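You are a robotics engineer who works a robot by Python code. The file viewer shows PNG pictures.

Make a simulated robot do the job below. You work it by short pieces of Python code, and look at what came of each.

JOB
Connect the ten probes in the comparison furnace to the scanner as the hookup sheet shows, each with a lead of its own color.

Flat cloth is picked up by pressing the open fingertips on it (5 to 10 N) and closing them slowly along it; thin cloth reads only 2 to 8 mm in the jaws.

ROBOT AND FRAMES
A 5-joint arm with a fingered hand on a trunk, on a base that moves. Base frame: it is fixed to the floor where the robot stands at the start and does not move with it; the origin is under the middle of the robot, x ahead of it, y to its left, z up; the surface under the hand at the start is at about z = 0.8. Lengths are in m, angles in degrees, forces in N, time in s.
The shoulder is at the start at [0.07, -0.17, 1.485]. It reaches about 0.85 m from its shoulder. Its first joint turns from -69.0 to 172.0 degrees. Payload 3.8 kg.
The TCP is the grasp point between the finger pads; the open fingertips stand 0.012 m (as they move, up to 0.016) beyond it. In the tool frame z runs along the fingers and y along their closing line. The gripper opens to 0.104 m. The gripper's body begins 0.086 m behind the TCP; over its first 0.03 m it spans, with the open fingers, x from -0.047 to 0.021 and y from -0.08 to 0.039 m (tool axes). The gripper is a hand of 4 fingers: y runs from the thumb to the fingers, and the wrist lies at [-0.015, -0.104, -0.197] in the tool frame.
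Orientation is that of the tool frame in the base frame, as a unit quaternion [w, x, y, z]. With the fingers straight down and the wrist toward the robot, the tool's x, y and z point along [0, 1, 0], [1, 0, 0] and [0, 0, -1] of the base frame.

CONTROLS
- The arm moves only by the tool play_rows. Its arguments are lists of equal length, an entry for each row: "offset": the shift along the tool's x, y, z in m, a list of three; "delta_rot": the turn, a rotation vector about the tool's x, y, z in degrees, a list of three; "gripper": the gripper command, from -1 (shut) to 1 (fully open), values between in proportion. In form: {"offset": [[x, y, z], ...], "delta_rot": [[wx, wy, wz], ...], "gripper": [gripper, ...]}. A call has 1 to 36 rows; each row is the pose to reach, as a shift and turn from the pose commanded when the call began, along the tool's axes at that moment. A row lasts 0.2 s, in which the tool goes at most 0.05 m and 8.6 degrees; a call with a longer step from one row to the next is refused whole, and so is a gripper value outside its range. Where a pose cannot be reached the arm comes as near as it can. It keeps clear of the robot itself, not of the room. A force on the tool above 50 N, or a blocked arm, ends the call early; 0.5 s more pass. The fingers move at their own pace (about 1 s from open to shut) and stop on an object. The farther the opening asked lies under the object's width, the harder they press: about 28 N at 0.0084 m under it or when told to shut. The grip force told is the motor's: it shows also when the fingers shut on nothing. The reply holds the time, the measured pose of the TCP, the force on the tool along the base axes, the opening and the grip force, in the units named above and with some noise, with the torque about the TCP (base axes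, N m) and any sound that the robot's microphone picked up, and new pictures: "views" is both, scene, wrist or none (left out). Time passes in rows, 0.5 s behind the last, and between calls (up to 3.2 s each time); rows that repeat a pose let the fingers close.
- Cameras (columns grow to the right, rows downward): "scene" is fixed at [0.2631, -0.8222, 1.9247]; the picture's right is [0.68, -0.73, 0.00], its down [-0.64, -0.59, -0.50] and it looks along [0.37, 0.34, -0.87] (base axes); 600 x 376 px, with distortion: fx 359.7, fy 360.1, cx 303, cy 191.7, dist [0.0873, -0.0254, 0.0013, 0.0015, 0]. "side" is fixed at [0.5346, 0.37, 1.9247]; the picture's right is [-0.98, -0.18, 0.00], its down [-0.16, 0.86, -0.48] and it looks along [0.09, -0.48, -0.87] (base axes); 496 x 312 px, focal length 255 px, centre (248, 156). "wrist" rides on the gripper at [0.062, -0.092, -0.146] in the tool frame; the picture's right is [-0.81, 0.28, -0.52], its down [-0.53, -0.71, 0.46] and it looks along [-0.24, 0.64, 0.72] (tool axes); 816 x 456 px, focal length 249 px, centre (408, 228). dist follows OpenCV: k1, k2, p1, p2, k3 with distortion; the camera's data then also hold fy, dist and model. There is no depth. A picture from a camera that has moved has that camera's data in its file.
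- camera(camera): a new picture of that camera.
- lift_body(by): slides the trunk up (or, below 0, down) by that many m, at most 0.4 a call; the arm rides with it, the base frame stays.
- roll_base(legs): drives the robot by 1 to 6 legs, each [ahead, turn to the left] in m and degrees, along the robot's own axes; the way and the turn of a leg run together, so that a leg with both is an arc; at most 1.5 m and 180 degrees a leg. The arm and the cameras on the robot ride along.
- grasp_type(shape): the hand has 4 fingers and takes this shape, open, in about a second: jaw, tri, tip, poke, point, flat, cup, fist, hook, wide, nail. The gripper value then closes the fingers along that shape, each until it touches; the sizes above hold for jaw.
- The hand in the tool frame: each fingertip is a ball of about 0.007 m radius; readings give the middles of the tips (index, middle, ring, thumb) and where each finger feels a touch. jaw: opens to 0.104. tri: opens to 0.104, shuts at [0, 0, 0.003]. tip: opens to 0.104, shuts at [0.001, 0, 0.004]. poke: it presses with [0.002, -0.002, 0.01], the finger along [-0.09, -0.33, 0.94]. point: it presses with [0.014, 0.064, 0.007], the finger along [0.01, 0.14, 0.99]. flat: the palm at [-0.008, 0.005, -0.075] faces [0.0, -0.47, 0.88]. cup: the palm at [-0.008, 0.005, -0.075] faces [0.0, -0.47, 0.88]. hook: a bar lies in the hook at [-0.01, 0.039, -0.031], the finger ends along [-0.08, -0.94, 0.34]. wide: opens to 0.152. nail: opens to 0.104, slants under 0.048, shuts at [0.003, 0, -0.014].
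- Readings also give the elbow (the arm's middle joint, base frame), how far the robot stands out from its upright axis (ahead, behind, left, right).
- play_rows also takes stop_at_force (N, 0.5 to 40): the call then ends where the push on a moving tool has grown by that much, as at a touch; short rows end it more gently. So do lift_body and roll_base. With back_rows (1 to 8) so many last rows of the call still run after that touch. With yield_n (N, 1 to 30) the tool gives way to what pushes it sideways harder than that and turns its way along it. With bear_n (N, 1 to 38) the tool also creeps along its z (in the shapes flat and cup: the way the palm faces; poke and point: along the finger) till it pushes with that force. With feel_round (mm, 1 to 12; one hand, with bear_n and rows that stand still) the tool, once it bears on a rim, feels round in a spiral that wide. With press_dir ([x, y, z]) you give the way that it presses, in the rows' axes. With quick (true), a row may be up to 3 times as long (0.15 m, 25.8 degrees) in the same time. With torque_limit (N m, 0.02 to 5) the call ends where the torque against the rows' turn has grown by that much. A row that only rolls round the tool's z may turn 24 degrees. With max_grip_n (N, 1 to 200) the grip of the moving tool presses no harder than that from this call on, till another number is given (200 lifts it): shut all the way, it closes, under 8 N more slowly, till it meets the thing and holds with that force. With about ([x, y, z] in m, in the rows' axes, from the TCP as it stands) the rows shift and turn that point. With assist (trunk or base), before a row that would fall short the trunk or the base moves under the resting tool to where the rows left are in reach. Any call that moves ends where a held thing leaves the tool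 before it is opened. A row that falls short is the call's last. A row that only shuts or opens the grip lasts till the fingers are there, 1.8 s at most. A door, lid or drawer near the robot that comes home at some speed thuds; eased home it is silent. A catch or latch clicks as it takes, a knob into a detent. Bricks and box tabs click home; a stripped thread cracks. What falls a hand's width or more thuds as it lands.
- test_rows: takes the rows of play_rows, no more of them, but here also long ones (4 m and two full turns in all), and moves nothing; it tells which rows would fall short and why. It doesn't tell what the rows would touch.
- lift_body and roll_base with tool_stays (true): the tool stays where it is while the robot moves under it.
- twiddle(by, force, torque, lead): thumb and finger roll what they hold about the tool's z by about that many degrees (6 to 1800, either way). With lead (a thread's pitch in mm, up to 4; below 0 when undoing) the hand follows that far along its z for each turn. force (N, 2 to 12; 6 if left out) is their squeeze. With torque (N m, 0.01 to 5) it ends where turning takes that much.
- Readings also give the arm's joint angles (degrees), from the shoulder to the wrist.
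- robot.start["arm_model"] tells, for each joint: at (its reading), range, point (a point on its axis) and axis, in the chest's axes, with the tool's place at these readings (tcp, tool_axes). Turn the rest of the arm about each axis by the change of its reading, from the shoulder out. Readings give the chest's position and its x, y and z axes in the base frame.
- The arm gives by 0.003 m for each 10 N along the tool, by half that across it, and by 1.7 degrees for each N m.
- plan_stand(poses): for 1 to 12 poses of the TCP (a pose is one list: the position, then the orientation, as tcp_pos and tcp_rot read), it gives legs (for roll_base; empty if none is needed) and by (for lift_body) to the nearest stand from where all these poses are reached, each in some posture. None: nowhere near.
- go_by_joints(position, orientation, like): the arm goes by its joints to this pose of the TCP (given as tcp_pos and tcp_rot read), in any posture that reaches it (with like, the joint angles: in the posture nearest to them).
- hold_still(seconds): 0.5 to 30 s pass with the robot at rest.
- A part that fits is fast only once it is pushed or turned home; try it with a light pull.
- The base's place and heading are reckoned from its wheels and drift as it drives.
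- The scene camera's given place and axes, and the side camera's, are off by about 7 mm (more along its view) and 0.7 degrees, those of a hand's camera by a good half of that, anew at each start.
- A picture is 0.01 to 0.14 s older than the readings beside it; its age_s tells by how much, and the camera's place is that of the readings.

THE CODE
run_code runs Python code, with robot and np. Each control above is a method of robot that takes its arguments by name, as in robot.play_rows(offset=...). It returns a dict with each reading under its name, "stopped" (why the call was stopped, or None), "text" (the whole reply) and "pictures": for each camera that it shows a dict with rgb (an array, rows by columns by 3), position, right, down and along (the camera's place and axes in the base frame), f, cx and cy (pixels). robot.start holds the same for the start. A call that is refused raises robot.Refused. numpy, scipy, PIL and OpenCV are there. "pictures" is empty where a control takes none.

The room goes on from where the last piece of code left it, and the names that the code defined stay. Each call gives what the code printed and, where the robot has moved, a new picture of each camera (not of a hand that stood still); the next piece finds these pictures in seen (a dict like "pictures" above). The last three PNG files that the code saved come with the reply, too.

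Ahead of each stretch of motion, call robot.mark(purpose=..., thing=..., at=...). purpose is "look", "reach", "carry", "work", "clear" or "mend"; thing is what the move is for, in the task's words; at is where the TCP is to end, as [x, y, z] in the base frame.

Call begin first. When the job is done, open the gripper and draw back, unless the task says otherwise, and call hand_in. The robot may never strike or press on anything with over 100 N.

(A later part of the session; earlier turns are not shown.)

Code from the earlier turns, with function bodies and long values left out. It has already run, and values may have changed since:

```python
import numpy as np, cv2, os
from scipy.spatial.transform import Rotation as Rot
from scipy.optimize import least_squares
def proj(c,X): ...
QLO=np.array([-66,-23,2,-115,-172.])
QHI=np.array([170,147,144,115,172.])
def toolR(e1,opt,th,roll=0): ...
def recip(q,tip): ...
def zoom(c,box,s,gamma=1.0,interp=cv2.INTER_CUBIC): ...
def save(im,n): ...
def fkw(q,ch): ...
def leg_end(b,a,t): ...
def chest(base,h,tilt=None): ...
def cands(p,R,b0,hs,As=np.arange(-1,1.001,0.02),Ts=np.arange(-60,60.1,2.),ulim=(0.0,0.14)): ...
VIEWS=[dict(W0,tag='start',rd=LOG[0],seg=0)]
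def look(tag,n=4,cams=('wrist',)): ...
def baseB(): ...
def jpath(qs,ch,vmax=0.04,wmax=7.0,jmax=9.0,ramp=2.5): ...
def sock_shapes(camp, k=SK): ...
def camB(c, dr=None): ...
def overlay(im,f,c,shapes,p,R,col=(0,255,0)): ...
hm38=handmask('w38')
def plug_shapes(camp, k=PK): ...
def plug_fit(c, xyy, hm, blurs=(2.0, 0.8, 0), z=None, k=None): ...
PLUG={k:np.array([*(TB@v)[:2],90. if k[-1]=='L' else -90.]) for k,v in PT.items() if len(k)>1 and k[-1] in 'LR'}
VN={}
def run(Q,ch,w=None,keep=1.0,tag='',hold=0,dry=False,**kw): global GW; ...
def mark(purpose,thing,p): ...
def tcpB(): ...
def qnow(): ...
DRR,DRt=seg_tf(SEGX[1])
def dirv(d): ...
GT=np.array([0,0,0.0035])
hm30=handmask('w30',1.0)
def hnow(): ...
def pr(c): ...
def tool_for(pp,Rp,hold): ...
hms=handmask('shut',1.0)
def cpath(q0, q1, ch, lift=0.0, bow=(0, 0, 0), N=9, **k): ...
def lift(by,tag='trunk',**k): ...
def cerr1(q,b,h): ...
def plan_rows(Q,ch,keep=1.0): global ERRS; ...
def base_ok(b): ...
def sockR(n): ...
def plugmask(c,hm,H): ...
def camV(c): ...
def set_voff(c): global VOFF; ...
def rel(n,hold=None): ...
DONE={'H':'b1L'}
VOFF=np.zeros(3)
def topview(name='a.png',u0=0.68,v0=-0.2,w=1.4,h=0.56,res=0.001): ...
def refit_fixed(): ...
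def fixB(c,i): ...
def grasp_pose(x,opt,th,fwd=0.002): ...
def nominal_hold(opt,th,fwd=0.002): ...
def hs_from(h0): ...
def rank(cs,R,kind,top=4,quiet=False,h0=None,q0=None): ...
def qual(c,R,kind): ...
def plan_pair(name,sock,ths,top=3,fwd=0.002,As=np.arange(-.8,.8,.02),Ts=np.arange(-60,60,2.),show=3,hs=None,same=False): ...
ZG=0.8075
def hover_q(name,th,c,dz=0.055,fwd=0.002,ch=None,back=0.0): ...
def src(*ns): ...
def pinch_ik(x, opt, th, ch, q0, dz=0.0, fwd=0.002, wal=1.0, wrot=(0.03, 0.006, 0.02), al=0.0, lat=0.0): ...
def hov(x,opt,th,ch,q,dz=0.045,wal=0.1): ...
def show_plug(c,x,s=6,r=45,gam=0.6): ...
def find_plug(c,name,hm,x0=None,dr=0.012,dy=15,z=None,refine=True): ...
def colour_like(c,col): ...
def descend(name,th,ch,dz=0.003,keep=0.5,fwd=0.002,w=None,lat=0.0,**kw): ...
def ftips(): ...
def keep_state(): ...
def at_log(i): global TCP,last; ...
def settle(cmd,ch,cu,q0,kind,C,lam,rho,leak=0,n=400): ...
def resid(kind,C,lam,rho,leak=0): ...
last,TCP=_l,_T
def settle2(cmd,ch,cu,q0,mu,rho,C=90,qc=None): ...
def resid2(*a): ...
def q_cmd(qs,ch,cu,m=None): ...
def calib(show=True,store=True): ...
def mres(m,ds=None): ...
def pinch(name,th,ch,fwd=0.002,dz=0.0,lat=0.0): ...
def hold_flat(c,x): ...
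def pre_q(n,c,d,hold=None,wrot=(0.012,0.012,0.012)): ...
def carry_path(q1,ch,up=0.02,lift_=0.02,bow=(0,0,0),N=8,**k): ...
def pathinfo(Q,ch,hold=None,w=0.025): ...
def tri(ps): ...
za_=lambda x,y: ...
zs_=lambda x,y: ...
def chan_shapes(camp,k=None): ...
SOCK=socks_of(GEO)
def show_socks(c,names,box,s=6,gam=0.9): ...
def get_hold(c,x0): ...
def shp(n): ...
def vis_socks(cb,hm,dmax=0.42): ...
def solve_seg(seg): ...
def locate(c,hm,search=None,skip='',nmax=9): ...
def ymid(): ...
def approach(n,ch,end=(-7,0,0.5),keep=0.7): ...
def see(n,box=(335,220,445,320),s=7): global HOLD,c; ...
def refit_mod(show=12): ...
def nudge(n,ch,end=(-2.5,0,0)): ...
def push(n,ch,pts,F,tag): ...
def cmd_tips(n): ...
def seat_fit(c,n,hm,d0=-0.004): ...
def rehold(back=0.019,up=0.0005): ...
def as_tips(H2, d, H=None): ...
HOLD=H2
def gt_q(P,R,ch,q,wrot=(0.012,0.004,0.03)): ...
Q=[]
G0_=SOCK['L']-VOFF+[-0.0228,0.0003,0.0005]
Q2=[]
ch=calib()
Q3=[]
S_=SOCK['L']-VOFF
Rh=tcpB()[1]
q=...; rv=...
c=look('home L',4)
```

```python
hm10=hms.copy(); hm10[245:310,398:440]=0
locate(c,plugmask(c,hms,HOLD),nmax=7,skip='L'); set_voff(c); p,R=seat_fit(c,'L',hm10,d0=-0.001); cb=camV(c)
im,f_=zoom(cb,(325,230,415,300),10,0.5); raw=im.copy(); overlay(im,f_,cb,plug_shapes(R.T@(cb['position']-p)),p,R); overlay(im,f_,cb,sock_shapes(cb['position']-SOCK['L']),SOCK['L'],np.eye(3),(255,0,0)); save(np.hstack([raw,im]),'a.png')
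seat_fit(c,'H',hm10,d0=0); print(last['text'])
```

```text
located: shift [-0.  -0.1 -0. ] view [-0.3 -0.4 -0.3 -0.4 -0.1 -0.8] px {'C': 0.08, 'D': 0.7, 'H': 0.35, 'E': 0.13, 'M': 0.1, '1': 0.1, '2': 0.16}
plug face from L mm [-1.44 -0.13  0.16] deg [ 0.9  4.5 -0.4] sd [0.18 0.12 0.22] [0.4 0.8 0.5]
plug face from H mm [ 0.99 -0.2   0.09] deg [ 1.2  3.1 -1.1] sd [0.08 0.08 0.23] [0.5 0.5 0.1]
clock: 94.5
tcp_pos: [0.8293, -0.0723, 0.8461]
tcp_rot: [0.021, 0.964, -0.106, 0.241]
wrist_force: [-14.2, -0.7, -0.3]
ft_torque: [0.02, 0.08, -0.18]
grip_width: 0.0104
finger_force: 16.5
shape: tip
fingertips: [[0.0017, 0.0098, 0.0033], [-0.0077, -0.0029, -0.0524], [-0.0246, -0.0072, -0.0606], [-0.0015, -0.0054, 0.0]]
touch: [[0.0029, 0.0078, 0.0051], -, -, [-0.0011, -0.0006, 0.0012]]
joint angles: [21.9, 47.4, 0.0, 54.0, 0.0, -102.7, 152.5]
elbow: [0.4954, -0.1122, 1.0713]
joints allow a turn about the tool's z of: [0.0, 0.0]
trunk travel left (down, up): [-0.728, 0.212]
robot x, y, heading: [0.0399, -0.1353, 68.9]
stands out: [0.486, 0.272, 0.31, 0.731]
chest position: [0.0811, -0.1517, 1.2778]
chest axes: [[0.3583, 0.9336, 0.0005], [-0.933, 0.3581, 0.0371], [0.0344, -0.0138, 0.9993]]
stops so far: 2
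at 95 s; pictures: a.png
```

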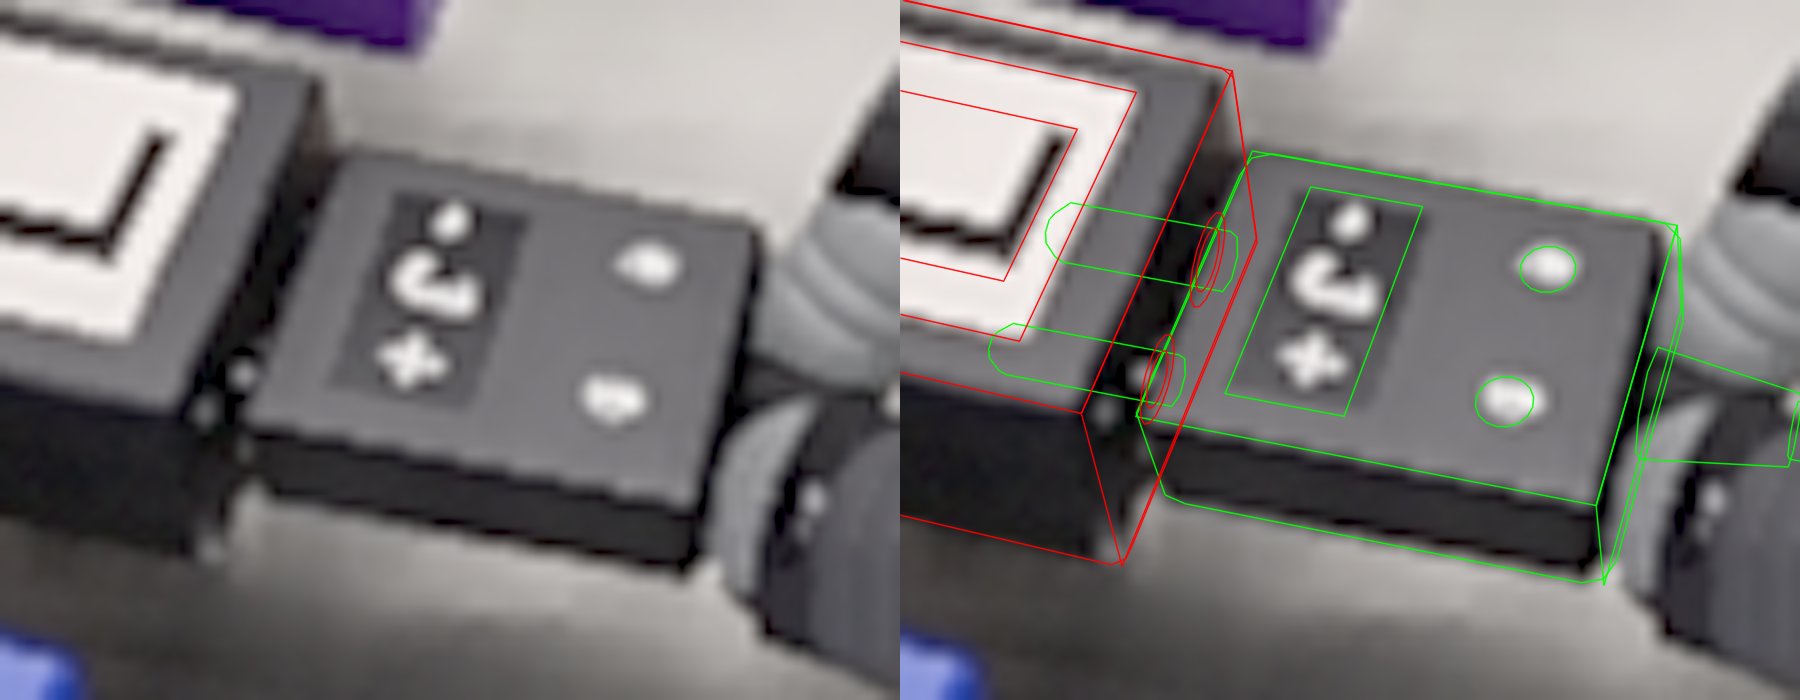

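```python
q=Q3[-1]; Q4=[]
for d in((-35.3,0.3,0.2),(-33.8,0.2,0.1)):
    q,rv=gt_q(S_+np.array(d)/1000,Rh,ch,q,wrot=(0.02,0.006,0.015)); Q4.append(q)
r=run(Q4,ch,tag='home L'); print(DRR@last['ft_torque'],ftips()+VOFF-SOCK['L'])
c=look('home L',4); save(zoom(c,(320,215,450,330),7,0.7)[0],'a.png')
```

```text
[home L] 2 rows; miss mm [-4.9  1.2 -0.7] deg [ 0.22  0.03 -0.4 ]
tcpB [0.8407 0.048  0.8471] q [  22.7   47.4   52.7 -101.7  152. ] F [-17.4507  -0.2322   0.3   ] w 0.0075 ff 2.2 base [ 0.065 -0.13  77.235] tilt [ 2.02 -0.48] stop None
['touch: [[0.0029, 0.0101, 0.0087], -, -, [0.0007, -0.0032, 0.0034]]', 'heard: snap']
[ 0.0207  0.1344 -0.13  ] [[-0.0376 -0.0087 -0.0001]
 [-0.0412  0.0099  0.0002]]
at 96 s; pictures: scene, wrist, side, a.png
```

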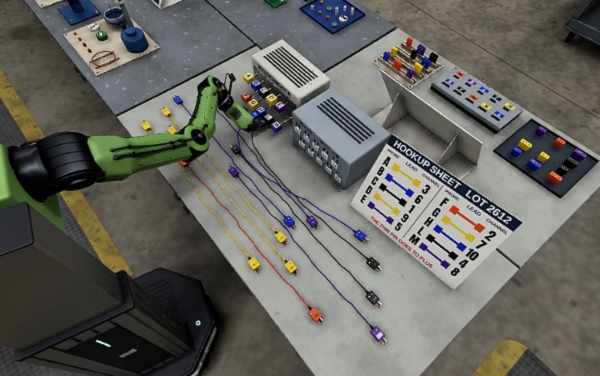

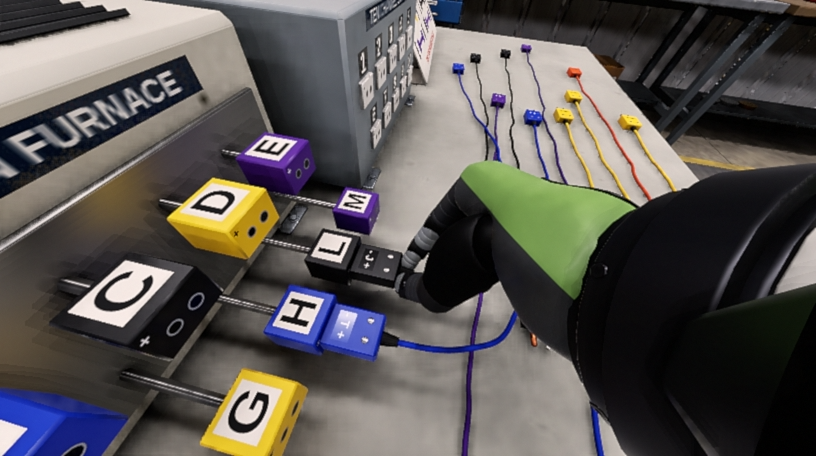

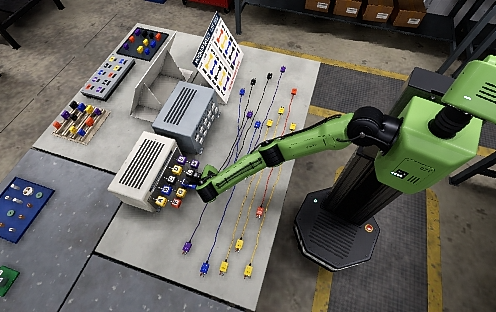

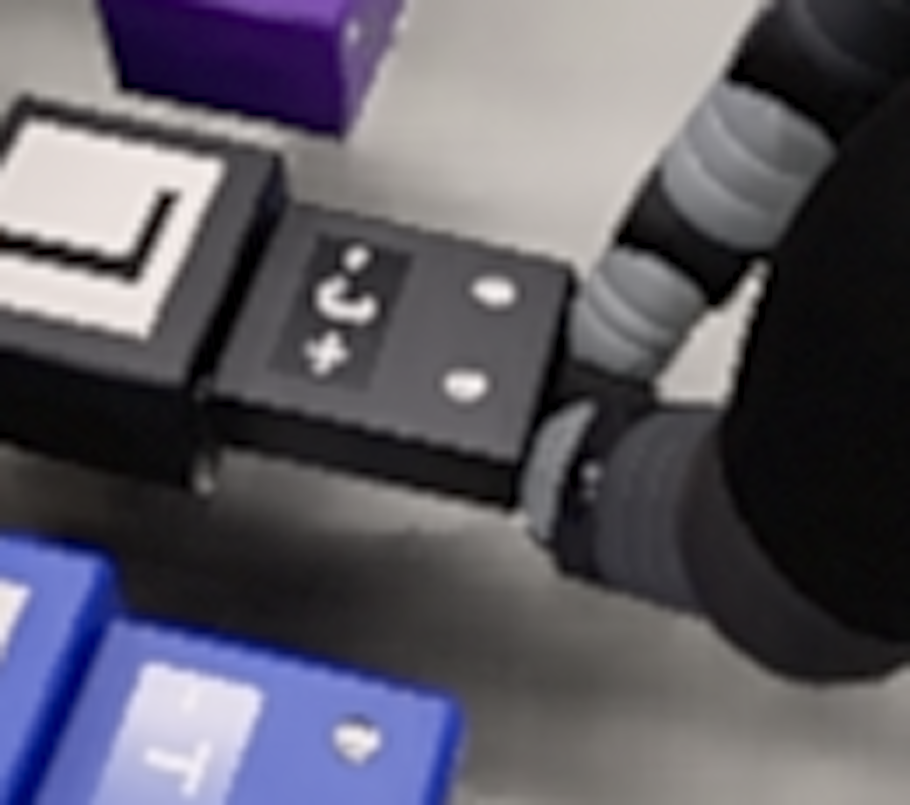

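```python
DONE['L']='k1L'
def top2(u0=0.72,v0=-0.2,w=1.0,h=0.46,res=0.0007,name='a.png'): topview(name,u0,v0,w,h,res)
top2(v0=-0.28,w=1.1)
```

```text
at 96 s; pictures: a.png
```

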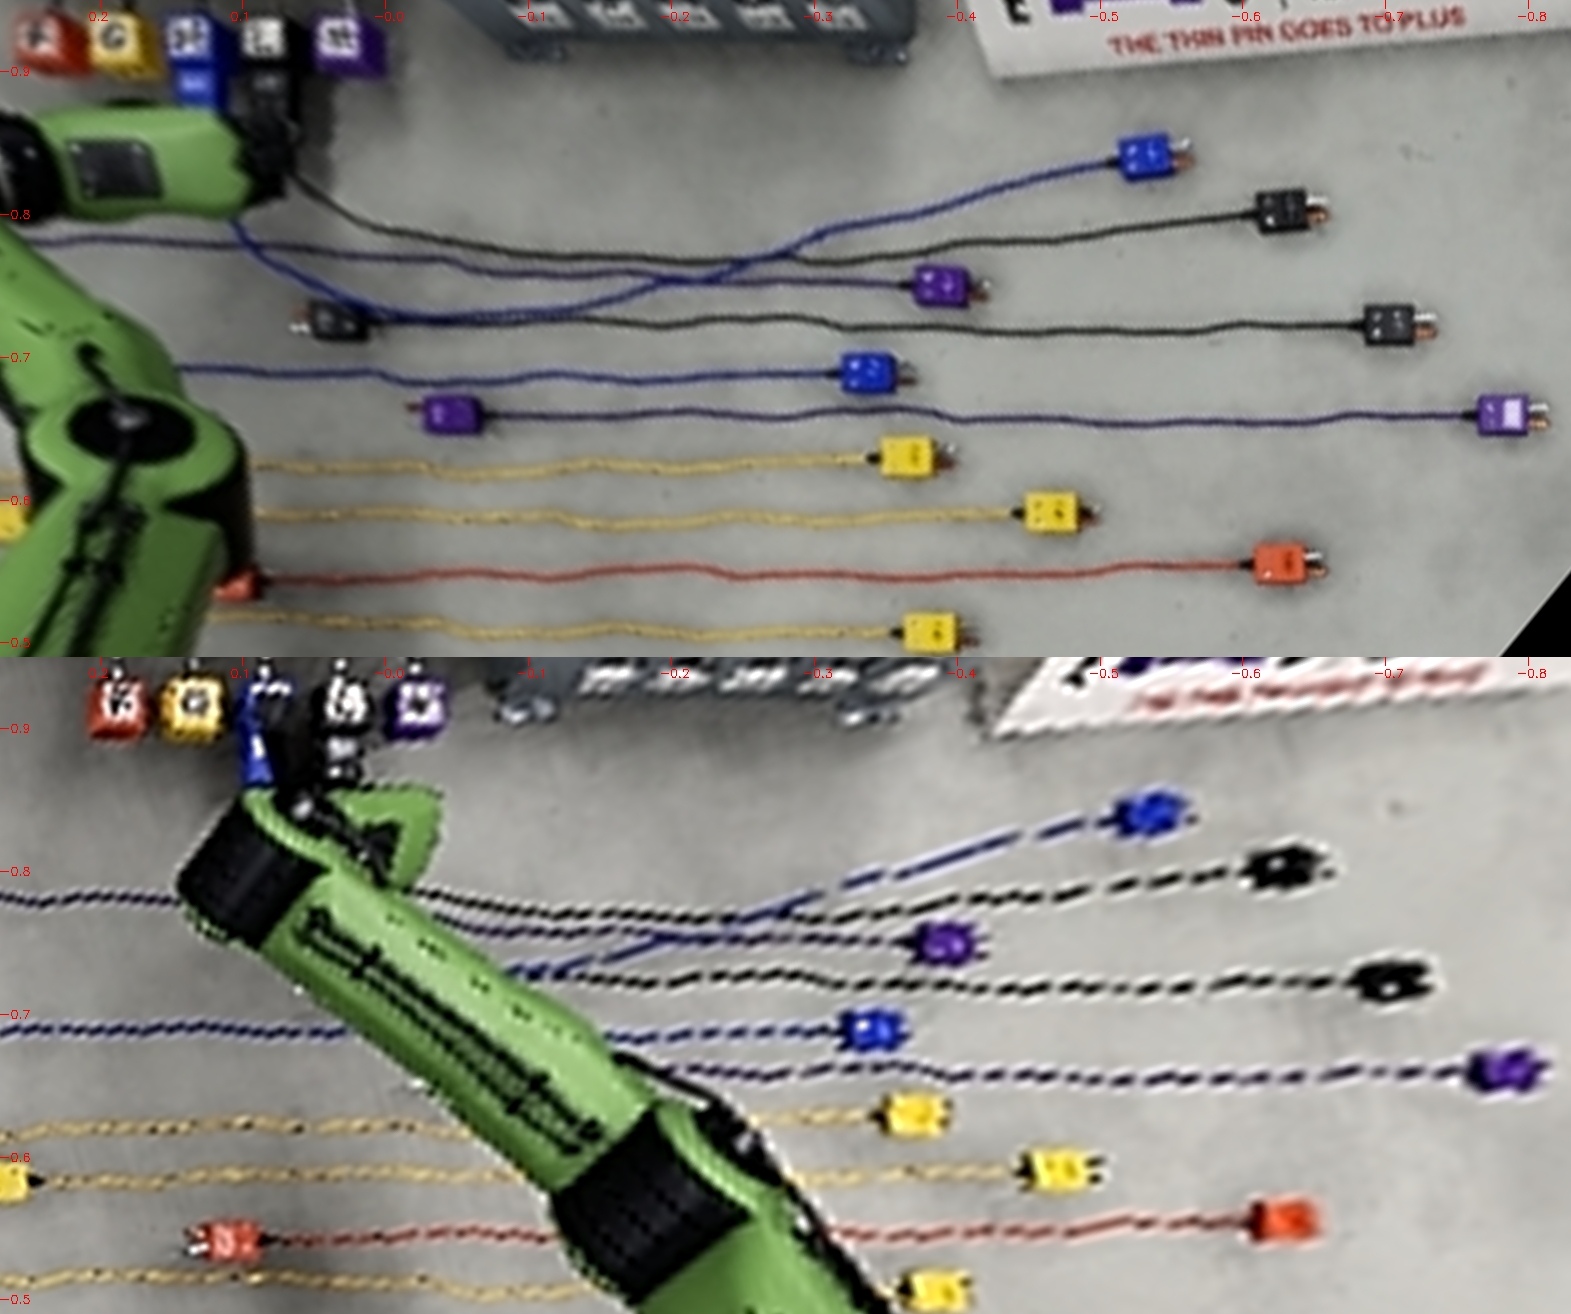

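```python
def cord3d(col,vis,ur,vr,zr=(0.800,0.85),st=0.001,hms_=None):
    U,V,Z=np.meshgrid(np.arange(*ur,st),np.arange(*vr,st*5),np.arange(*zr,st),indexing='ij'); X=np.stack([U,V,Z],-1); S=np.zeros(U.shape); N=np.zeros(U.shape)
    for vi in vis:
        v=VIEWS[vi]; cb=camV(v); m=(colour_like(v,col)>0.5).astype(np.uint8); D=cv2.distanceTransform(m,cv2.DIST_L2,3)-cv2.distanceTransform(1-m,cv2.DIST_L2,3)
        uv=proj(cb,X); ok=(uv[...,0]>1)&(uv[...,0]<814)&(uv[...,1]>1)&(uv[...,1]<454); ix=np.clip(uv[...,0],0,815).astype(int); iy=np.clip(uv[...,1],0,455).astype(int); ok&=(hm38*hms)[iy,ix]>0
        S+=np.clip(D[iy,ix],-6,6)*ok; N+=ok
    out=[]
    for j in range(U.shape[1]):
        i,k=np.unravel_index(S[:,j].argmax(),S[:,j].shape); out.append((*X[i,j,k].round(3),int(N[i,j,k]),round(S[i,j,k],1)))
    return np.array(out)
tags={v['tag']:i for i,v in enumerate(VIEWS)}; print(tags)
print(cord3d('b',[19,20,21,tags['before L']],(0.71,0.80),(-0.02,0.085)))
PP=plan_pair('k2L','C',(18,23,28),show=4)
```

```text
{'start': 0, 'stand1 high': 1, 'stand1 low': 2, 'hover b1L': 3, 'align b1L': 4, 'wide b1L': 5, 'down b1L': 6, 'slid b1L': 7, 'around b1L': 8, 'grip b1L': 9, 'lifted b1L': 10, 'pre H': 11, 'over H': 12, 'before H': 13, 'at H': 14, 'pushed H': 15, 'home H': 16, 'home2 H': 17, 'left H': 18, 'hover k1L': 19, 'at k1L': 20, 'held k1L': 21, 'swing': 22, 'before L': 23, 'at L': 25, 'in L': 26, 'home L': 34, 'regrip L': 29, 'behind L': 32}
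[[ 0.733 -0.02   0.81   3.    12.7  ]
 [ 0.732 -0.015  0.815  3.    13.1  ]
 [ 0.732 -0.01   0.811  3.    13.1  ]
 [ 0.732 -0.005  0.813  3.    13.2  ]
 [ 0.733  0.     0.808  3.    13.8  ]
 [ 0.734  0.005  0.808  3.    12.6  ]
 [ 0.734  0.01   0.816  3.    15.8  ]
 [ 0.735  0.015  0.814  3.    16.   ]
 [ 0.736  0.02   0.813  4.    17.   ]
 [ 0.737  0.025  0.817  4.    16.   ]
 [ 0.739  0.03   0.815  4.    15.2  ]
 [ 0.741  0.035  0.818  4.    13.   ]
 [ 0.744  0.04   0.823  4.    12.5  ]
 [ 0.747  0.045  0.826  4.    11.9  ]
 [ 0.749  0.05   0.826  4.    10.7  ]
 [ 0.752  0.055  0.829  4.    10.7  ]
 [ 0.754  0.06   0.825  4.    11.1  ]
 [ 0.758  0.065  0.831  4.    11.1  ]
 [ 0.761  0.07   0.828  4.    11.1  ]
 [ 0.766  0.075  0.83   4.    11.9  ]
 [ 0.773  0.08   0.831  4.    11.5  ]]
total 5.3 tilt 28
a -0.040 t -2.5 h 1.280 b [ 0.055 -0.169 74.714] q [-42.  73.  98. -39. 142.] k [ 0.5  1.3 -0.5] ax [-0.8  0.6 -0.2] s 0.08 gap 17 qc 0.4 tot 1.7
a 0.122 t 2.0 h 1.280 b [ 0.085 -0.051 76.714] q [  25.   53.   56. -104.  143.] k [-1.  -1.4  0.3] ax [0.9 0.1 0.4] s 0.18 gap 18 qc 2.1 tot 3.6
total 6.5 tilt 28
a -0.040 t -2.5 h 1.280 b [ 0.055 -0.169 74.714] q [-42.  73.  98. -39. 142.] k [ 0.5  1.3 -0.5] ax [-0.8  0.6 -0.2] s 0.08 gap 17 qc 0.4 tot 1.7
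a 0.149 t 0.0 h 1.320 b [ 0.094 -0.026 74.714] q [  21.   50.   57. -101.  146.] k [-0.9 -1.4  0.5] ax [0.9 0.2 0.4] s 0.17 gap 22 qc 1.6 tot 4.8
total 6.6 tilt 23
a 0.060 t -11.6 h 1.280 b [ 0.084 -0.073 65.595] q [-45.  74. 106. -43. 135.] k [-0.5 -1.5  0.6] ax [ 0.8 -0.6  0.3] s 0.08 gap 13 qc 0.6 tot 2.3
a 0.027 t 10.0 h 1.280 b [ 0.093 -0.048 75.595] q [  29.   51.   54. -106.  139.] k [-1.1 -1.4  0.3] ax [0.9 0.  0.4] s 0.18 gap 18 qc 2.6 tot 4.3
total 6.7 tilt 23
a 0.000 t -2.9 h 1.320 b [ 0.065 -0.13  74.307] q [-40.  65.  95. -40. 131.] k [ 0.5  0.9 -0. ] ax [-0.6  0.8 -0.1] s 0.09 gap 20 qc 0.2 tot 2.7
a 0.107 t 0.0 h 1.320 b [ 0.094 -0.027 74.307] q [  26.   49.   51. -101.  141.] k [-1.1 -1.4  0.5] ax [0.9 0.1 0.4] s 0.17 gap 21 qc 2.0 tot 4.0
at 96 s; pictures: none, as the robot has not moved
```

```python
SKEW=6.0; FWD=-0.001
def grasp_pose(x,opt,th,fwd=None):
    e1=dirv(x[2]); R=toolR(dirv(x[2]+(-SKEW if opt=='L' else SKEW)),opt,th); G=np.array([x[0],x[1],ZG])+e1*FWD; return G-R@GT,R
def one_stand(name,sock,hs,ths=(15,30),starts=None,show=4,b0=None,qP=None,qI=None):
    opt=name[-1]; b0=baseB() if b0 is None else b0; out=[]; h0=hnow()
    for h in hs:
      for a0,t0 in starts:
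        def f(x):
            b=leg_end(b0,x[0]/100,x[1]); ch=chest(b,h); r=[]
            for (p,R),q in((grasp_pose(PLUG[name],opt,x[2]),x[3:8]),(tool_for(SOCK[sock]-[0.006,0,0],sockR(sock),nominal_hold(opt,x[2])),x[8:13])):
                E,W,pp,RR=fkw(q,ch); r+=[(pp-p)*1000,Rot.from_matrix(RR@R.T).as_rotvec(degrees=True)]
            return np.concatenate(r+[[(x[0]-a0*100)*0.01,(x[1]-t0)*0.01,max(b[0]-0.148,0)*300,max(0.042-b[0],0)*300]])
        s=least_squares(f,np.r_[a0*100,t0,np.mean(ths),np.clip(qP,QLO+7,QHI-7),np.clip(qI,QLO+7,QHI-7)],bounds=(np.r_[-90,-70,ths[0],QLO+6,QLO+6],np.r_[90,70,ths[1],QHI-6,QHI-6]),x_scale=5,max_nfev=40); x=s.x; res=np.linalg.norm(s.fun[:12])
        if res>1.5: continue
        b=np.array(leg_end(b0,x[0]/100,x[1])); cs_=[]
        for q,kind,R in((x[3:8],'pick',grasp_pose(PLUG[name],opt,x[2])[1]),(x[8:13],'ins',tool_for(SOCK[sock],sockR(sock),nominal_hold(opt,x[2]))[1])):
            c_=dict(a=x[0]/100*(kind=='pick'),t=x[1]*(kind=='pick'),h=h,b=b,q=q); qual(c_,R,kind); c_['gap'],c_['nb']=cerr1(q,b,h); c_['tot']=c_['qc']+(max(c_['gap']-0.017,0)/0.005)**2+abs(c_['a'])*2+abs(c_['t'])/25; cs_.append(c_)
        if base_ok(b): out.append((cs_[0]['tot']+cs_[1]['tot']+res+(0.8+3*abs(h-h0))*(abs(h-h0)>0.002),round(x[2],1),*cs_))
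    out.sort(key=lambda r:r[0])
    for t_,th,c_,d in out[:show]: print(f'one stand: total {t_:.1f} tilt {th}'); pr(c_); pr(d)
    return out
PP=plan_pair('k2L','C',(18,23,28),show=3)
OS=one_stand('k2L','C',[hnow(),1.24,1.32,1.36],starts=[(0,0),(0.08,-5),(0.16,-10)],qP=PP[0][2]['q'],qI=PP[0][3]['q'])
for h in(hnow(),1.32):
    q,e,rv=pinch_ik(PLUG['k2L'],'L',25,chest(baseB(),h),PP[0][2]['q'],wrot=(0.03,0.001,0.02)); print('stay',h,q.round(),e.round(1),rv.round(1))
```

```text
total 6.1 tilt 28
a 0.000 t -6.7 h 1.280 b [ 0.065 -0.13  70.536] q [-40.  69. 102. -46. 140.] k [ 0.5  1.  -0. ] ax [-0.7  0.7 -0.2] s 0.07 gap 16 qc 0.3 tot 1.6
a 0.120 t 3.9 h 1.320 b [ 0.101 -0.016 74.414] q [  23.   49.   55. -104.  150.] k [-0.9 -1.4  0.5] ax [0.9 0.2 0.4] s 0.17 gap 20 qc 1.8 tot 4.4
total 6.2 tilt 28
a -0.058 t 0.0 h 1.320 b [ 0.052 -0.187 77.235] q [-32.  59.  91. -43. 132.] k [0.5 0.5 0.3] ax [-0.5  0.9 -0. ] s 0.09 gap 20 qc 0.1 tot 2.6
a 0.180 t -2.8 h 1.320 b [ 0.096 -0.012 74.41 ] q [  23.   50.   54. -103.  150.] k [-1.  -1.4  0.5] ax [0.9 0.2 0.4] s 0.17 gap 20 qc 1.8 tot 3.6
total 6.2 tilt 28
a 0.000 t -6.7 h 1.280 b [ 0.065 -0.13  70.536] q [-40.  69. 102. -46. 140.] k [ 0.5  1.  -0. ] ax [-0.7  0.7 -0.2] s 0.07 gap 16 qc 0.3 tot 1.6
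a 0.080 t 7.8 h 1.280 b [ 0.086 -0.053 78.309] q [  28.   53.   51. -106.  147.] k [-1.2 -1.5  0.3] ax [0.9 0.  0.5] s 0.18 gap 18 qc 3.0 tot 4.6
stay 1.2796999999999998 [-63.  89. 105. -56. 170.] [ 0.1  0.  -0.3] [-3.2  5.1 -2.6]
stay 1.32 [-45.  67.  97. -47. 142.] [ 0. -0.  0.] [ 0.   3.8 -0. ]
at 96 s; pictures: none, as the robot has not moved
```

```python
def stay_th(name,h,q0,b=None,th0=25):
    b=baseB() if b is None else b; ch=chest(b,h); th=th0; q=q0
    for i in range(4):
        q,e,rv=pinch_ik(PLUG[name],name[-1],th,ch,q,wrot=(0.03,0.001,0.02)); th-=rv[1]
    c_=dict(a=0,t=0,h=h,b=b,q=q); qual(c_,grasp_pose(PLUG[name],name[-1],th)[1],'pick'); c_['gap'],c_['nb']=cerr1(q,b,h); print('theta',round(th,1),'resid',e.round(1),rv.round(1)); pr(c_); return th,c_
for h in(1.31,1.32,1.335): th,c_=stay_th('k2L',h,np.array([-45,67,97,-47,142.]))
TH,cP=stay_th('k2L',1.325,np.array([-45,67,97,-47,142.])); NAME='k2L'; OPT='L'
pi,Ri=tool_for(SOCK['C']-[0.006,0,0],sockR('C'),nominal_hold('L',TH)); rank(cands(pi,Ri,baseB(),[1.325],As=np.arange(-.4,.4,.01),Ts=np.arange(-40,40,1.),ulim=(0.04,0.15)),Ri,'ins',1,h0=1.325,q0=cP['q'])
q=Q4[-1]; Q=[]
for d in((-39,0.2,0.2),(-45,0,0.5),(-48,0,3),(-50,0,8)):
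    q,rv=gt_q(S_+np.array(d)/1000,Rh,ch,q,wrot=(0.02,0.006,0.015)); Q.append(q)
mark('clear','black plug in probe L',fkw(Q[-1],ch)[2]+[0,0,0.045])
run(Q,ch,w=[0.01,0.016,0.016,0.016],tag='let go L'); calib()
lift(1.325-hnow())
c=look('left L',6); locate(c,hm30); seat_fit(c,'L',hm30,d0=0); save(zoom(c,(200,150,640,440),3,0.8)[0],'a.png')
```

```text
theta 21.6 resid [-0.  0.  0.] [-0. -0.  0.]
a 0.000 t 0.0 h 1.310 b [ 0.065 -0.13  77.235] q [-49.  72.  99. -47. 148.] k [ 0.4  0.9 -0.1] ax [-0.7  0.6 -0.3] s 0.06 gap 18 qc 0.8 tot 0.0
theta 21.5 resid [-0.  0. -0.] [-0. -0.  0.]
a 0.000 t 0.0 h 1.320 b [ 0.065 -0.13  77.235] q [-46.  68.  97. -46. 142.] k [0.5 0.8 0.1] ax [-0.7  0.7 -0.2] s 0.07 gap 19 qc 0.3 tot 0.0
theta 21.1 resid [-0.  0. -0.] [-0. -0.  0.]
a 0.000 t 0.0 h 1.335 b [ 0.065 -0.13  77.235] q [-41.  63.  94. -46. 136.] k [0.5 0.6 0.3] ax [-0.6  0.8 -0.2] s 0.08 gap 20 qc 0.1 tot 0.0
theta 21.4 resid [-0.  0. -0.] [-0. -0.  0.]
a 0.000 t 0.0 h 1.325 b [ 0.065 -0.13  77.235] q [-44.  66.  96. -46. 140.] k [0.5 0.7 0.2] ax [-0.6  0.8 -0.2] s 0.07 gap 19 qc 0.2 tot 0.0
a 0.133 t -5.0 h 1.325 b [ 0.1   -0.002 72.235] q [  28.   48.   50. -104.  143.] k [-1.1 -1.3  0.4] ax [0.9 0.  0.3] s 0.17 gap 20 qc 2.1 tot 4.1
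[let go L] 4 rows; miss mm [-0.4 -1.9 -0.5] deg [ 0.03 -0.09 -0.2 ]
tcpB [0.8288 0.0448 0.8551] q [  18.1   47.7   60.9 -106.5  155.7] F [ 0.2584 -1.0739 -0.3   ] w 0.0157 ff 0.0 base [ 0.065 -0.13  77.235] tilt [ 2.18 -0.48] stop None
calib dp [-0.9  5.2  3.1] dr [ 0.4 -0.3  0.5] err 19.7 bias [-3.4 -0.   7.  -7.2  2.8]
tcpB [0.8275 0.0437 0.8995] q [  18.    47.6   60.8 -106.7  155.9] F [ 0.4103 -0.041   0.1   ] w 0.0156 ff 0.1 base [ 0.065 -0.13  77.235] tilt [ 2.2  -0.48] stop None
located: shift [ 0.1  0.  -0. ] view [ 0.6 -0.1  0.   0.5 -1.1  0.1] px {'C': 0.09, 'D': 0.48, 'E': 0.11, 'H': 0.24, 'L': 0.18, 'M': 0.1, '1': 0.13, '2': 0.29, '6': 0.15}
plug face from L mm [ 0.64 -0.08 -0.  ] deg [0.4 0.2 0.1] sd [0.22 0.15 0.27] [0.5 1.1 0.5]
at 98 s; pictures: scene, wrist, side, a.png
```

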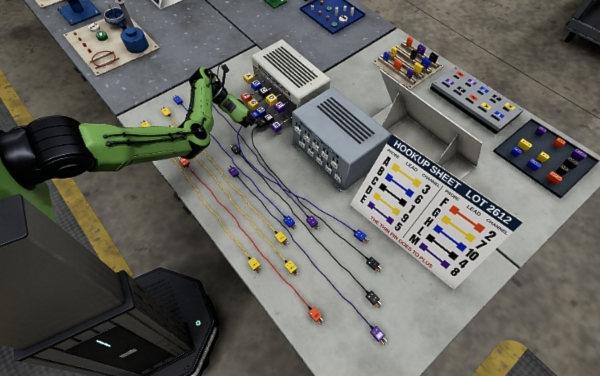

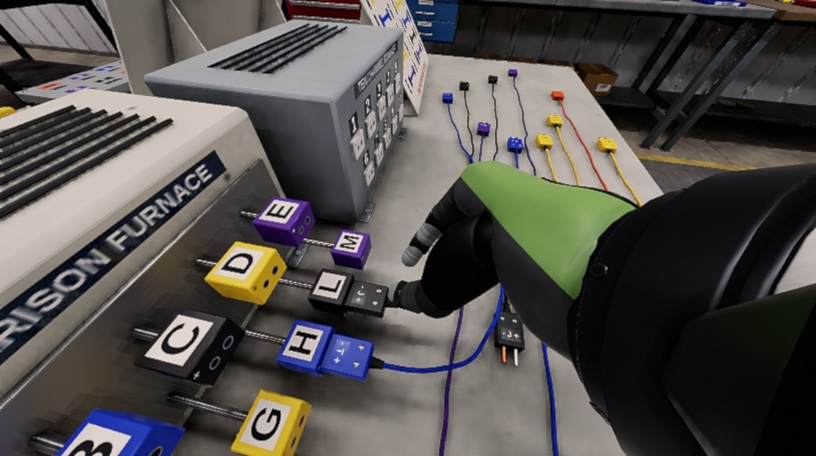

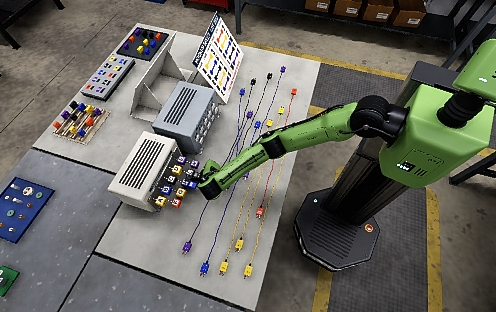

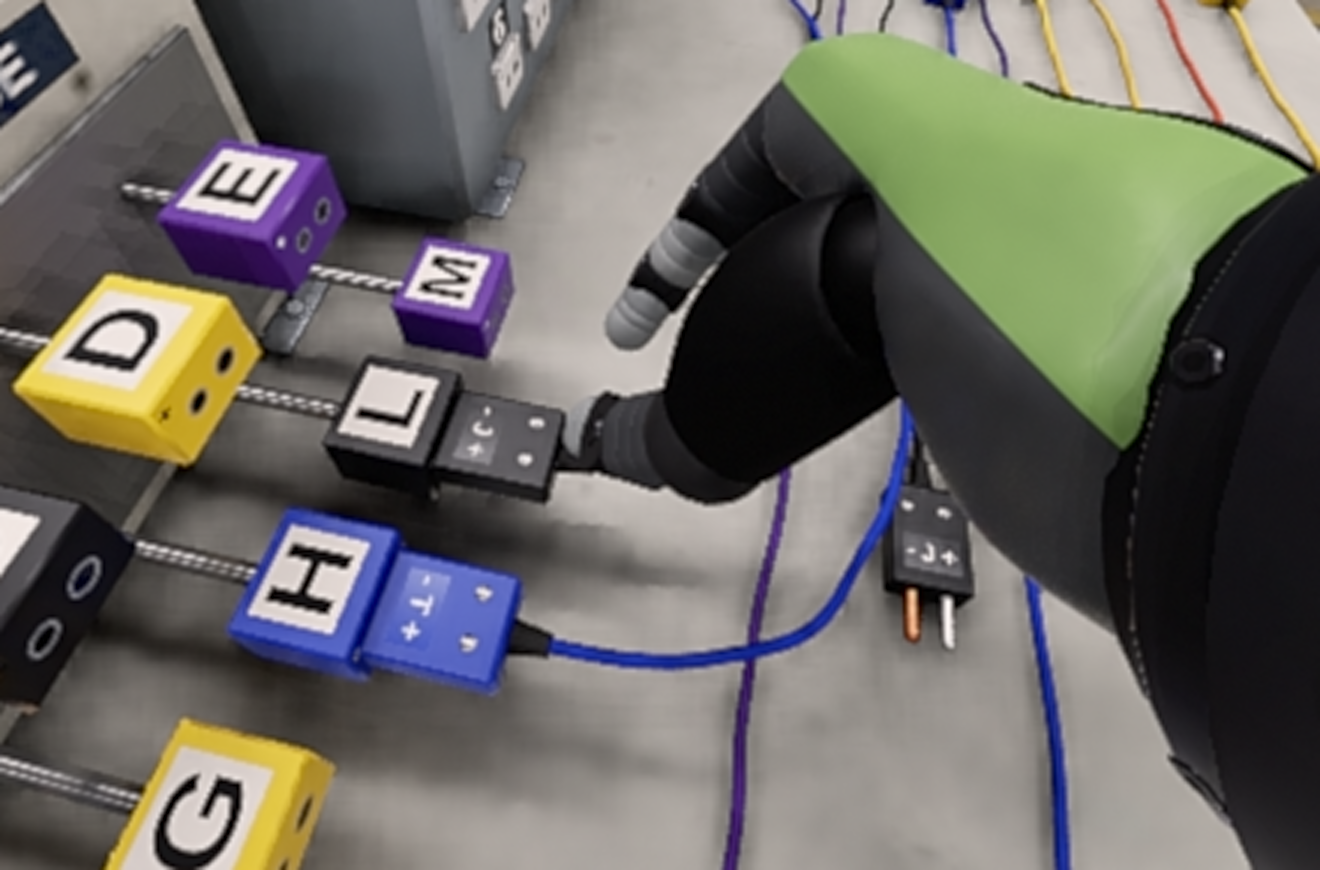

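```python
def find_plugV(c,name,hm,**k):
    # as find_plug, in the frame fixed by the sockets of this view
    x=find_plug(c,name,hm,**k); r=plug_fit(camV(c),x,hm,blurs=(0.8,0)); return r[0] if r else x
PLUG['k2L']=find_plugV(c,'k2L',hm30,dr=0.006); print(PLUG['k2L'])
print(cord3d('b',[19,20,21,len(VIEWS)-1],(0.71,0.80),(0.02,0.10))[::2])
refit_mod(); ch=calib(); TH,cP=stay_th('k2L',hnow(),cP['q'])
q=cP['q']
for al in(0.02,0.045): q,e,rv=pinch_ik(PLUG[NAME],'L',TH,ch,q,0.016*al/0.045,al=al,lat=0.002,wrot=(0.02,0.01,0.02))
qE=q; print(qE.round(),e.round(1),rv.round(1))
qA,e,rv=pinch_ik(PLUG[NAME],'L',TH,ch,q,0.05,al=0.055,lat=0.008,wrot=(0.01,0.01,0.01)); print(qA.round(),e.round(1),rv.round(1))
Q1=cpath(qnow(),qA,ch,lift=0.012); Q=jpath([qnow()]+list(Q1[3:-3:3])+[qA,qE],ch,ramp=3); pathinfo(Q,ch,w=0.016); print(np.array([fkw(q,ch)[2] for q in Q]).round(3)[::2]); print([round(recip(q,np.zeros(3))[1],2) for q in Q])
```

```text
k2L coarse [ 0.7231  0.0347 76.9977] fine (array([ 0.7241,  0.0335, 80.9045]), array([0.0001, 0.0001, 0.2678]), 0.108, 0.78) was [ 0.7251  0.0311 90.9977]
[ 0.7249  0.0314 87.6097]
[[ 0.736  0.02   0.813  4.    18.3  ]
 [ 0.739  0.03   0.813  4.    16.6  ]
 [ 0.744  0.04   0.82   4.    12.3  ]
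 [ 0.749  0.05   0.822  4.    10.5  ]
 [ 0.754  0.06   0.822  4.    12.   ]
 [ 0.761  0.07   0.828  4.    10.7  ]
 [ 0.773  0.08   0.831  4.    11.5  ]
 [ 0.797  0.09   0.838  4.    10.3  ]]
{'C': 7.935, 'lam': 0.037, 'rho': 0.645, 'kap': 0.144}
[('down to k1L', [-3.4, 2.6, -0.5]), ('let go', [0.1, -4.0, -3.7]), ('swing', [2.6, 2.5, 0.1]), ('line up L', [-0.2, -0.1, -0.8]), ('nudge L', [-0.4, 0.7, 0.5]), ('regrip L', [0.4, -1.3, -0.6]), ('behind L', [-0.5, 0.7, 0.4]), ('let go L', [-0.9, 3.3, 2.4])]
calib dp [0.1 3.2 2.4] dr [ 0.3 -0.3  0.4] err 20.7 bias [-3.5 -0.1  7.2 -7.6  2.9]
theta 22.3 resid [-0.  0. -0.] [-0. -0.  0.]
a 0.000 t 0.0 h 1.326 b [ 0.065 -0.13  77.235] q [-43.  64.  97. -49. 141.] k [0.5 0.6 0.3] ax [-0.6  0.8 -0.2] s 0.08 gap 18 qc 0.2 tot 0.0
[-35.  61.  96. -51. 136.] [-0.  0. -0.] [-1.4 -3.5  0.2]
[-38.  68. 103. -57. 141.] [-0.  0. -0.] [-4.1 -2.9  0.8]
17 rows gear 0.067 fl bench 0.016 arm 0.20 | first rows z [np.float64(0.9), np.float64(0.9), np.float64(0.9), np.float64(0.899)] max gap 0.026
[[0.825 0.046 0.9  ]
 [0.813 0.054 0.9  ]
 [0.789 0.055 0.896]
 [0.777 0.063 0.893]
 [0.762 0.068 0.888]
 [0.75  0.071 0.88 ]
 [0.737 0.069 0.868]
 [0.718 0.085 0.853]
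 [0.724 0.074 0.827]]
[np.float64(0.17), np.float64(0.17), np.float64(0.17), np.float64(0.17), np.float64(0.17), np.float64(0.17), np.float64(0.17), np.float64(0.17), np.float64(0.16), np.float64(0.15), np.float64(0.13), np.float64(0.11), np.float64(0.09), np.float64(0.07), np.float64(0.07), np.float64(0.08), np.float64(0.09)]
at 98 s; pictures: scene, wrist, side
```

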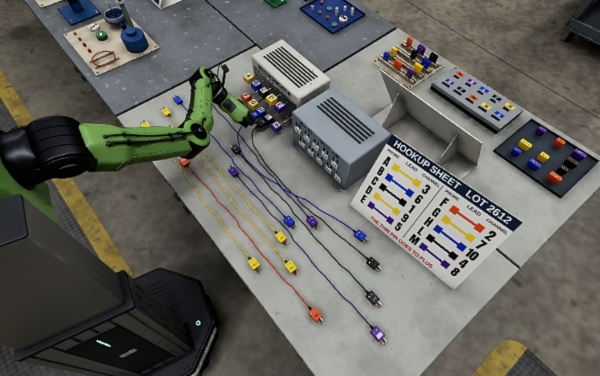

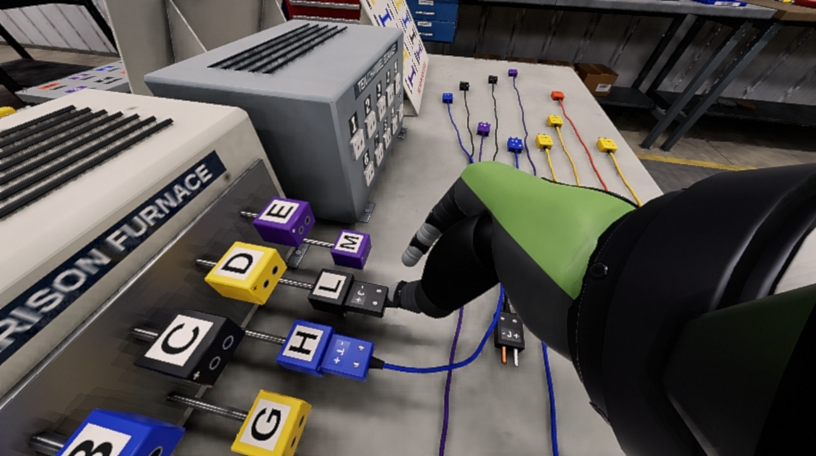

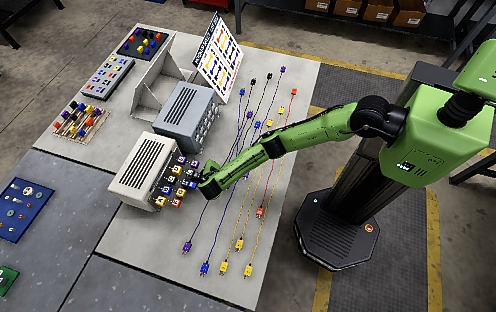

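```python
def find_plugV(c,name,hm,dr=0.009,dy=15,x0=None,show=True):
    x0=np.array(PLUG[name] if x0 is None else x0,float); cv_=camV(c) if VN.get([i for i,v in enumerate(VIEWS) if v is c][0]) is not None else camB(c); best=None
    for x in(x0,find_plug(c,name,hm,x0=x0,dr=dr,dy=dy,refine=False)):
        r=plug_fit(cv_,x,hm,blurs=(1.5,0.8,0))
        if r and (best is None or r[2]<best[2]): best=r
    print(name,best[0].round(4),'sd',(best[1]*[1000,1000,1]).round(2),'rms',round(float(best[2]),3),'seen',round(float(best[3]),2),'moved',((best[0]-x0)*[1000,1000,1]).round(1)); return best[0]
PLUG['k2L']=find_plugV(c,'k2L',hm30,x0=(0.7251,0.0311,91.0))
TH,cP=stay_th('k2L',hnow(),cP['q']); q=cP['q']
for al in(0.02,0.045): q,e,rv=pinch_ik(PLUG[NAME],'L',TH,ch,q,0.018*al/0.045,al=al,lat=0.002,wrot=(0.02,0.01,0.02))
qE=q; qA,e,rv=pinch_ik(PLUG[NAME],'L',TH,ch,q,0.05,al=0.047,lat=0.003,wrot=(0.01,0.01,0.01))
Q1=cpath(qnow(),qA,ch,lift=0.012); Q=jpath([qnow()]+list(Q1[3:-3:3])+[qA,qE],ch,ramp=3); pathinfo(Q,ch,w=0.016)
mark('reach','second black lead, probe end',grasp_pose(PLUG[NAME],'L',TH)[0])
run(Q,ch,keep=0,tag='to k2L'); print(ERRS)
c=look('before k2L',6); locate(c,hm30); ch=calib(); print(ftips())
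save(show_plug(c,PLUG[NAME],s=5,r=70),'a.png')
```

```text
k2L [ 0.725   0.0313 92.2792] sd [0.05 0.06 0.15] rms 0.072 seen 0.79 moved [-0.1  0.2  1.3]
theta 21.0 resid [-0.  0. -0.] [-0. -0.  0.]
a 0.000 t 0.0 h 1.326 b [ 0.065 -0.13  77.235] q [-44.  66.  96. -45. 139.] k [0.5 0.8 0.1] ax [-0.6  0.7 -0.2] s 0.07 gap 20 qc 0.2 tot 0.0
18 rows gear 0.067 fl bench 0.018 arm 0.21 | first rows z [np.float64(0.9), np.float64(0.9), np.float64(0.9), np.float64(0.899)] max gap 0.026
[to k2L] 18 rows; miss mm [2.8 2.9 0.8] deg [ 0.06 -0.38  0.13]
tcpB [0.7239 0.0766 0.8294] q [-36.5  63.5  96.6 -47.4 134.2] F [ 0.1134 -0.0844 -0.3   ] w 0.0156 ff 0.0 base [ 0.065 -0.13  77.235] tilt [ 2.19 -0.49] stop None
[21, 20, 20, 18, 16, 14, 12, 11, 9, 8, 7, 7, 6, 7, 10, 11, 11, 11]
located: shift [0. 0. 0.] view [ 0.4  0.2  0.6 -0.1 -1.2  0.5] px {'H': 0.12, 'L': 0.18, 'G': 0.1, 'D': 0.03, 'C': 0.09, 'E': 0.02, 'F': 0.06, 'B': 0.07, 'A': 0.07}
calib dp [-3.  -3.3 -0.6] dr [-0.1  0.4 -0.1] err 15.8 bias [-1.2  2.6  6.7 -7.4  1.7]
[[0.739  0.0772 0.8252]
 [0.7087 0.079  0.8261]]
at 102 s; pictures: scene, wrist, side, a.png
```

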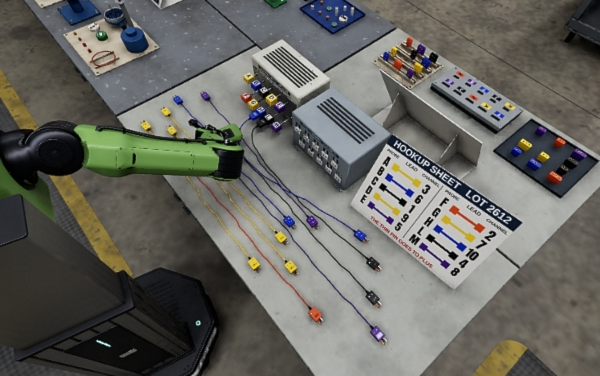

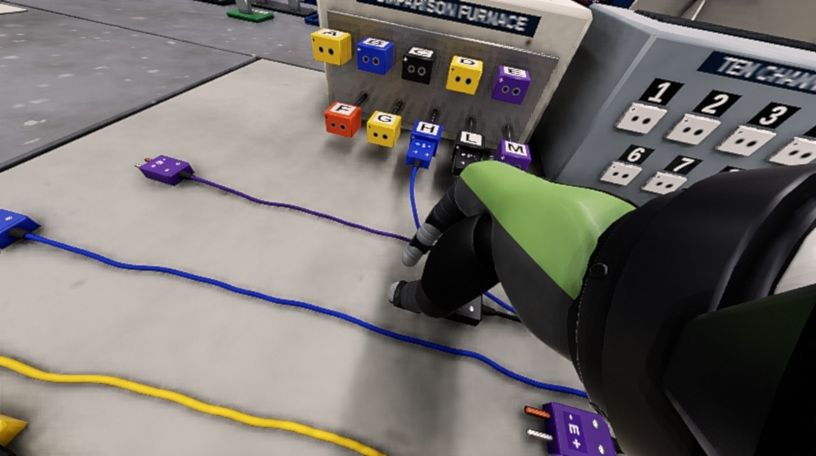

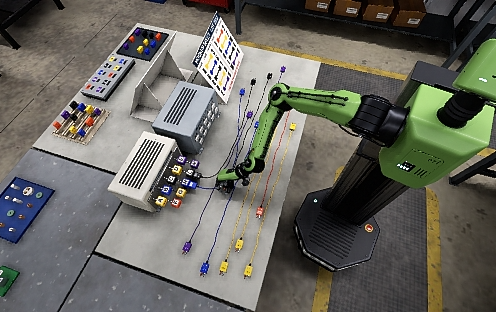

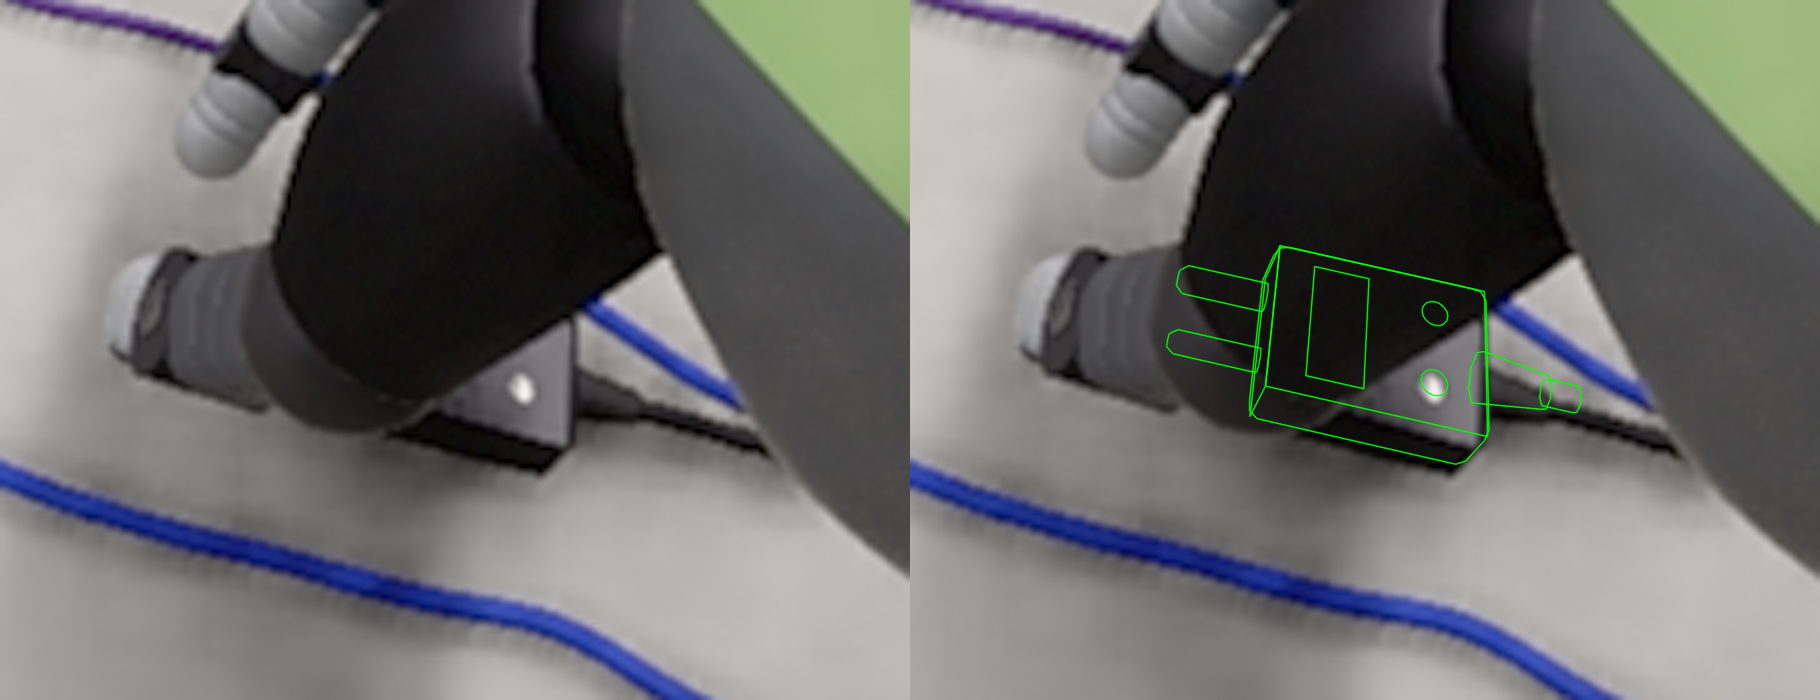

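```python
PLUG[NAME]=np.array([0.7243,0.0312,91.2]); q=qnow(); Q=[]
for al,dz in((0.044,0.013),(0.042,0.007),(0.039,0.004),(0.032,0.003),(0.022,0.003),(0.012,0.003),(0.004,0.003),(0,0.003)):
    q,e,rv=pinch_ik(PLUG[NAME],'L',TH,ch,q,dz,al=al); Q.append(q)
run(Q,ch,w=[0.018,0.027,0.036,0.036,0.036,0.036,0.036,0.036],tag='down to k2L'); print(ERRS,ftips())
c=look('at k2L',6); locate(c,hm38); ch=calib(); x=find_plugV(c,NAME,hm38,dr=0.006); save(show_plug(c,x,r=55),'a.png')
```

```text
[down to k2L] 8 rows; miss mm [-1.  -0.2 -0.3] deg [-0.04 -0.01  0.09]
tcpB [0.7232 0.0287 0.8134] q [-44.5  66.8  96.1 -45.6 140.9] F [0.9749 0.2439 0.2   ] w 0.0337 ff 0.2 base [ 0.065 -0.13  77.236] tilt [ 2.19 -0.49] stop None
[16, 17, 17, 17, 17, 17, 17, 17] [[0.7483 0.0275 0.8095]
 [0.6977 0.0319 0.8107]]
located: shift [0.1 0.1 0. ] view [ 0.9  0.4 -0.4  3.6 -0.2  0.8] px {'L': 0.05, 'M': 0.11, 'H': 0.08, 'E': 0.14, 'D': 0.09, 'G': 0.13, 'C': 0.07, 'F': 0.08, '1': 0.14}
calib dp [-2.2 -3.2 -0.5] dr [ 0.   0.4 -0.2] err 15.9 bias [-1.7  3.1  7.  -7.7  2.4]
k2L [ 0.7251  0.0308 90.7282] sd [0.07 0.08 0.2 ] rms 0.047 seen 0.55 moved [ 0.8 -0.4 -0.5]
at 104 s; pictures: scene, wrist, side, a.png
```

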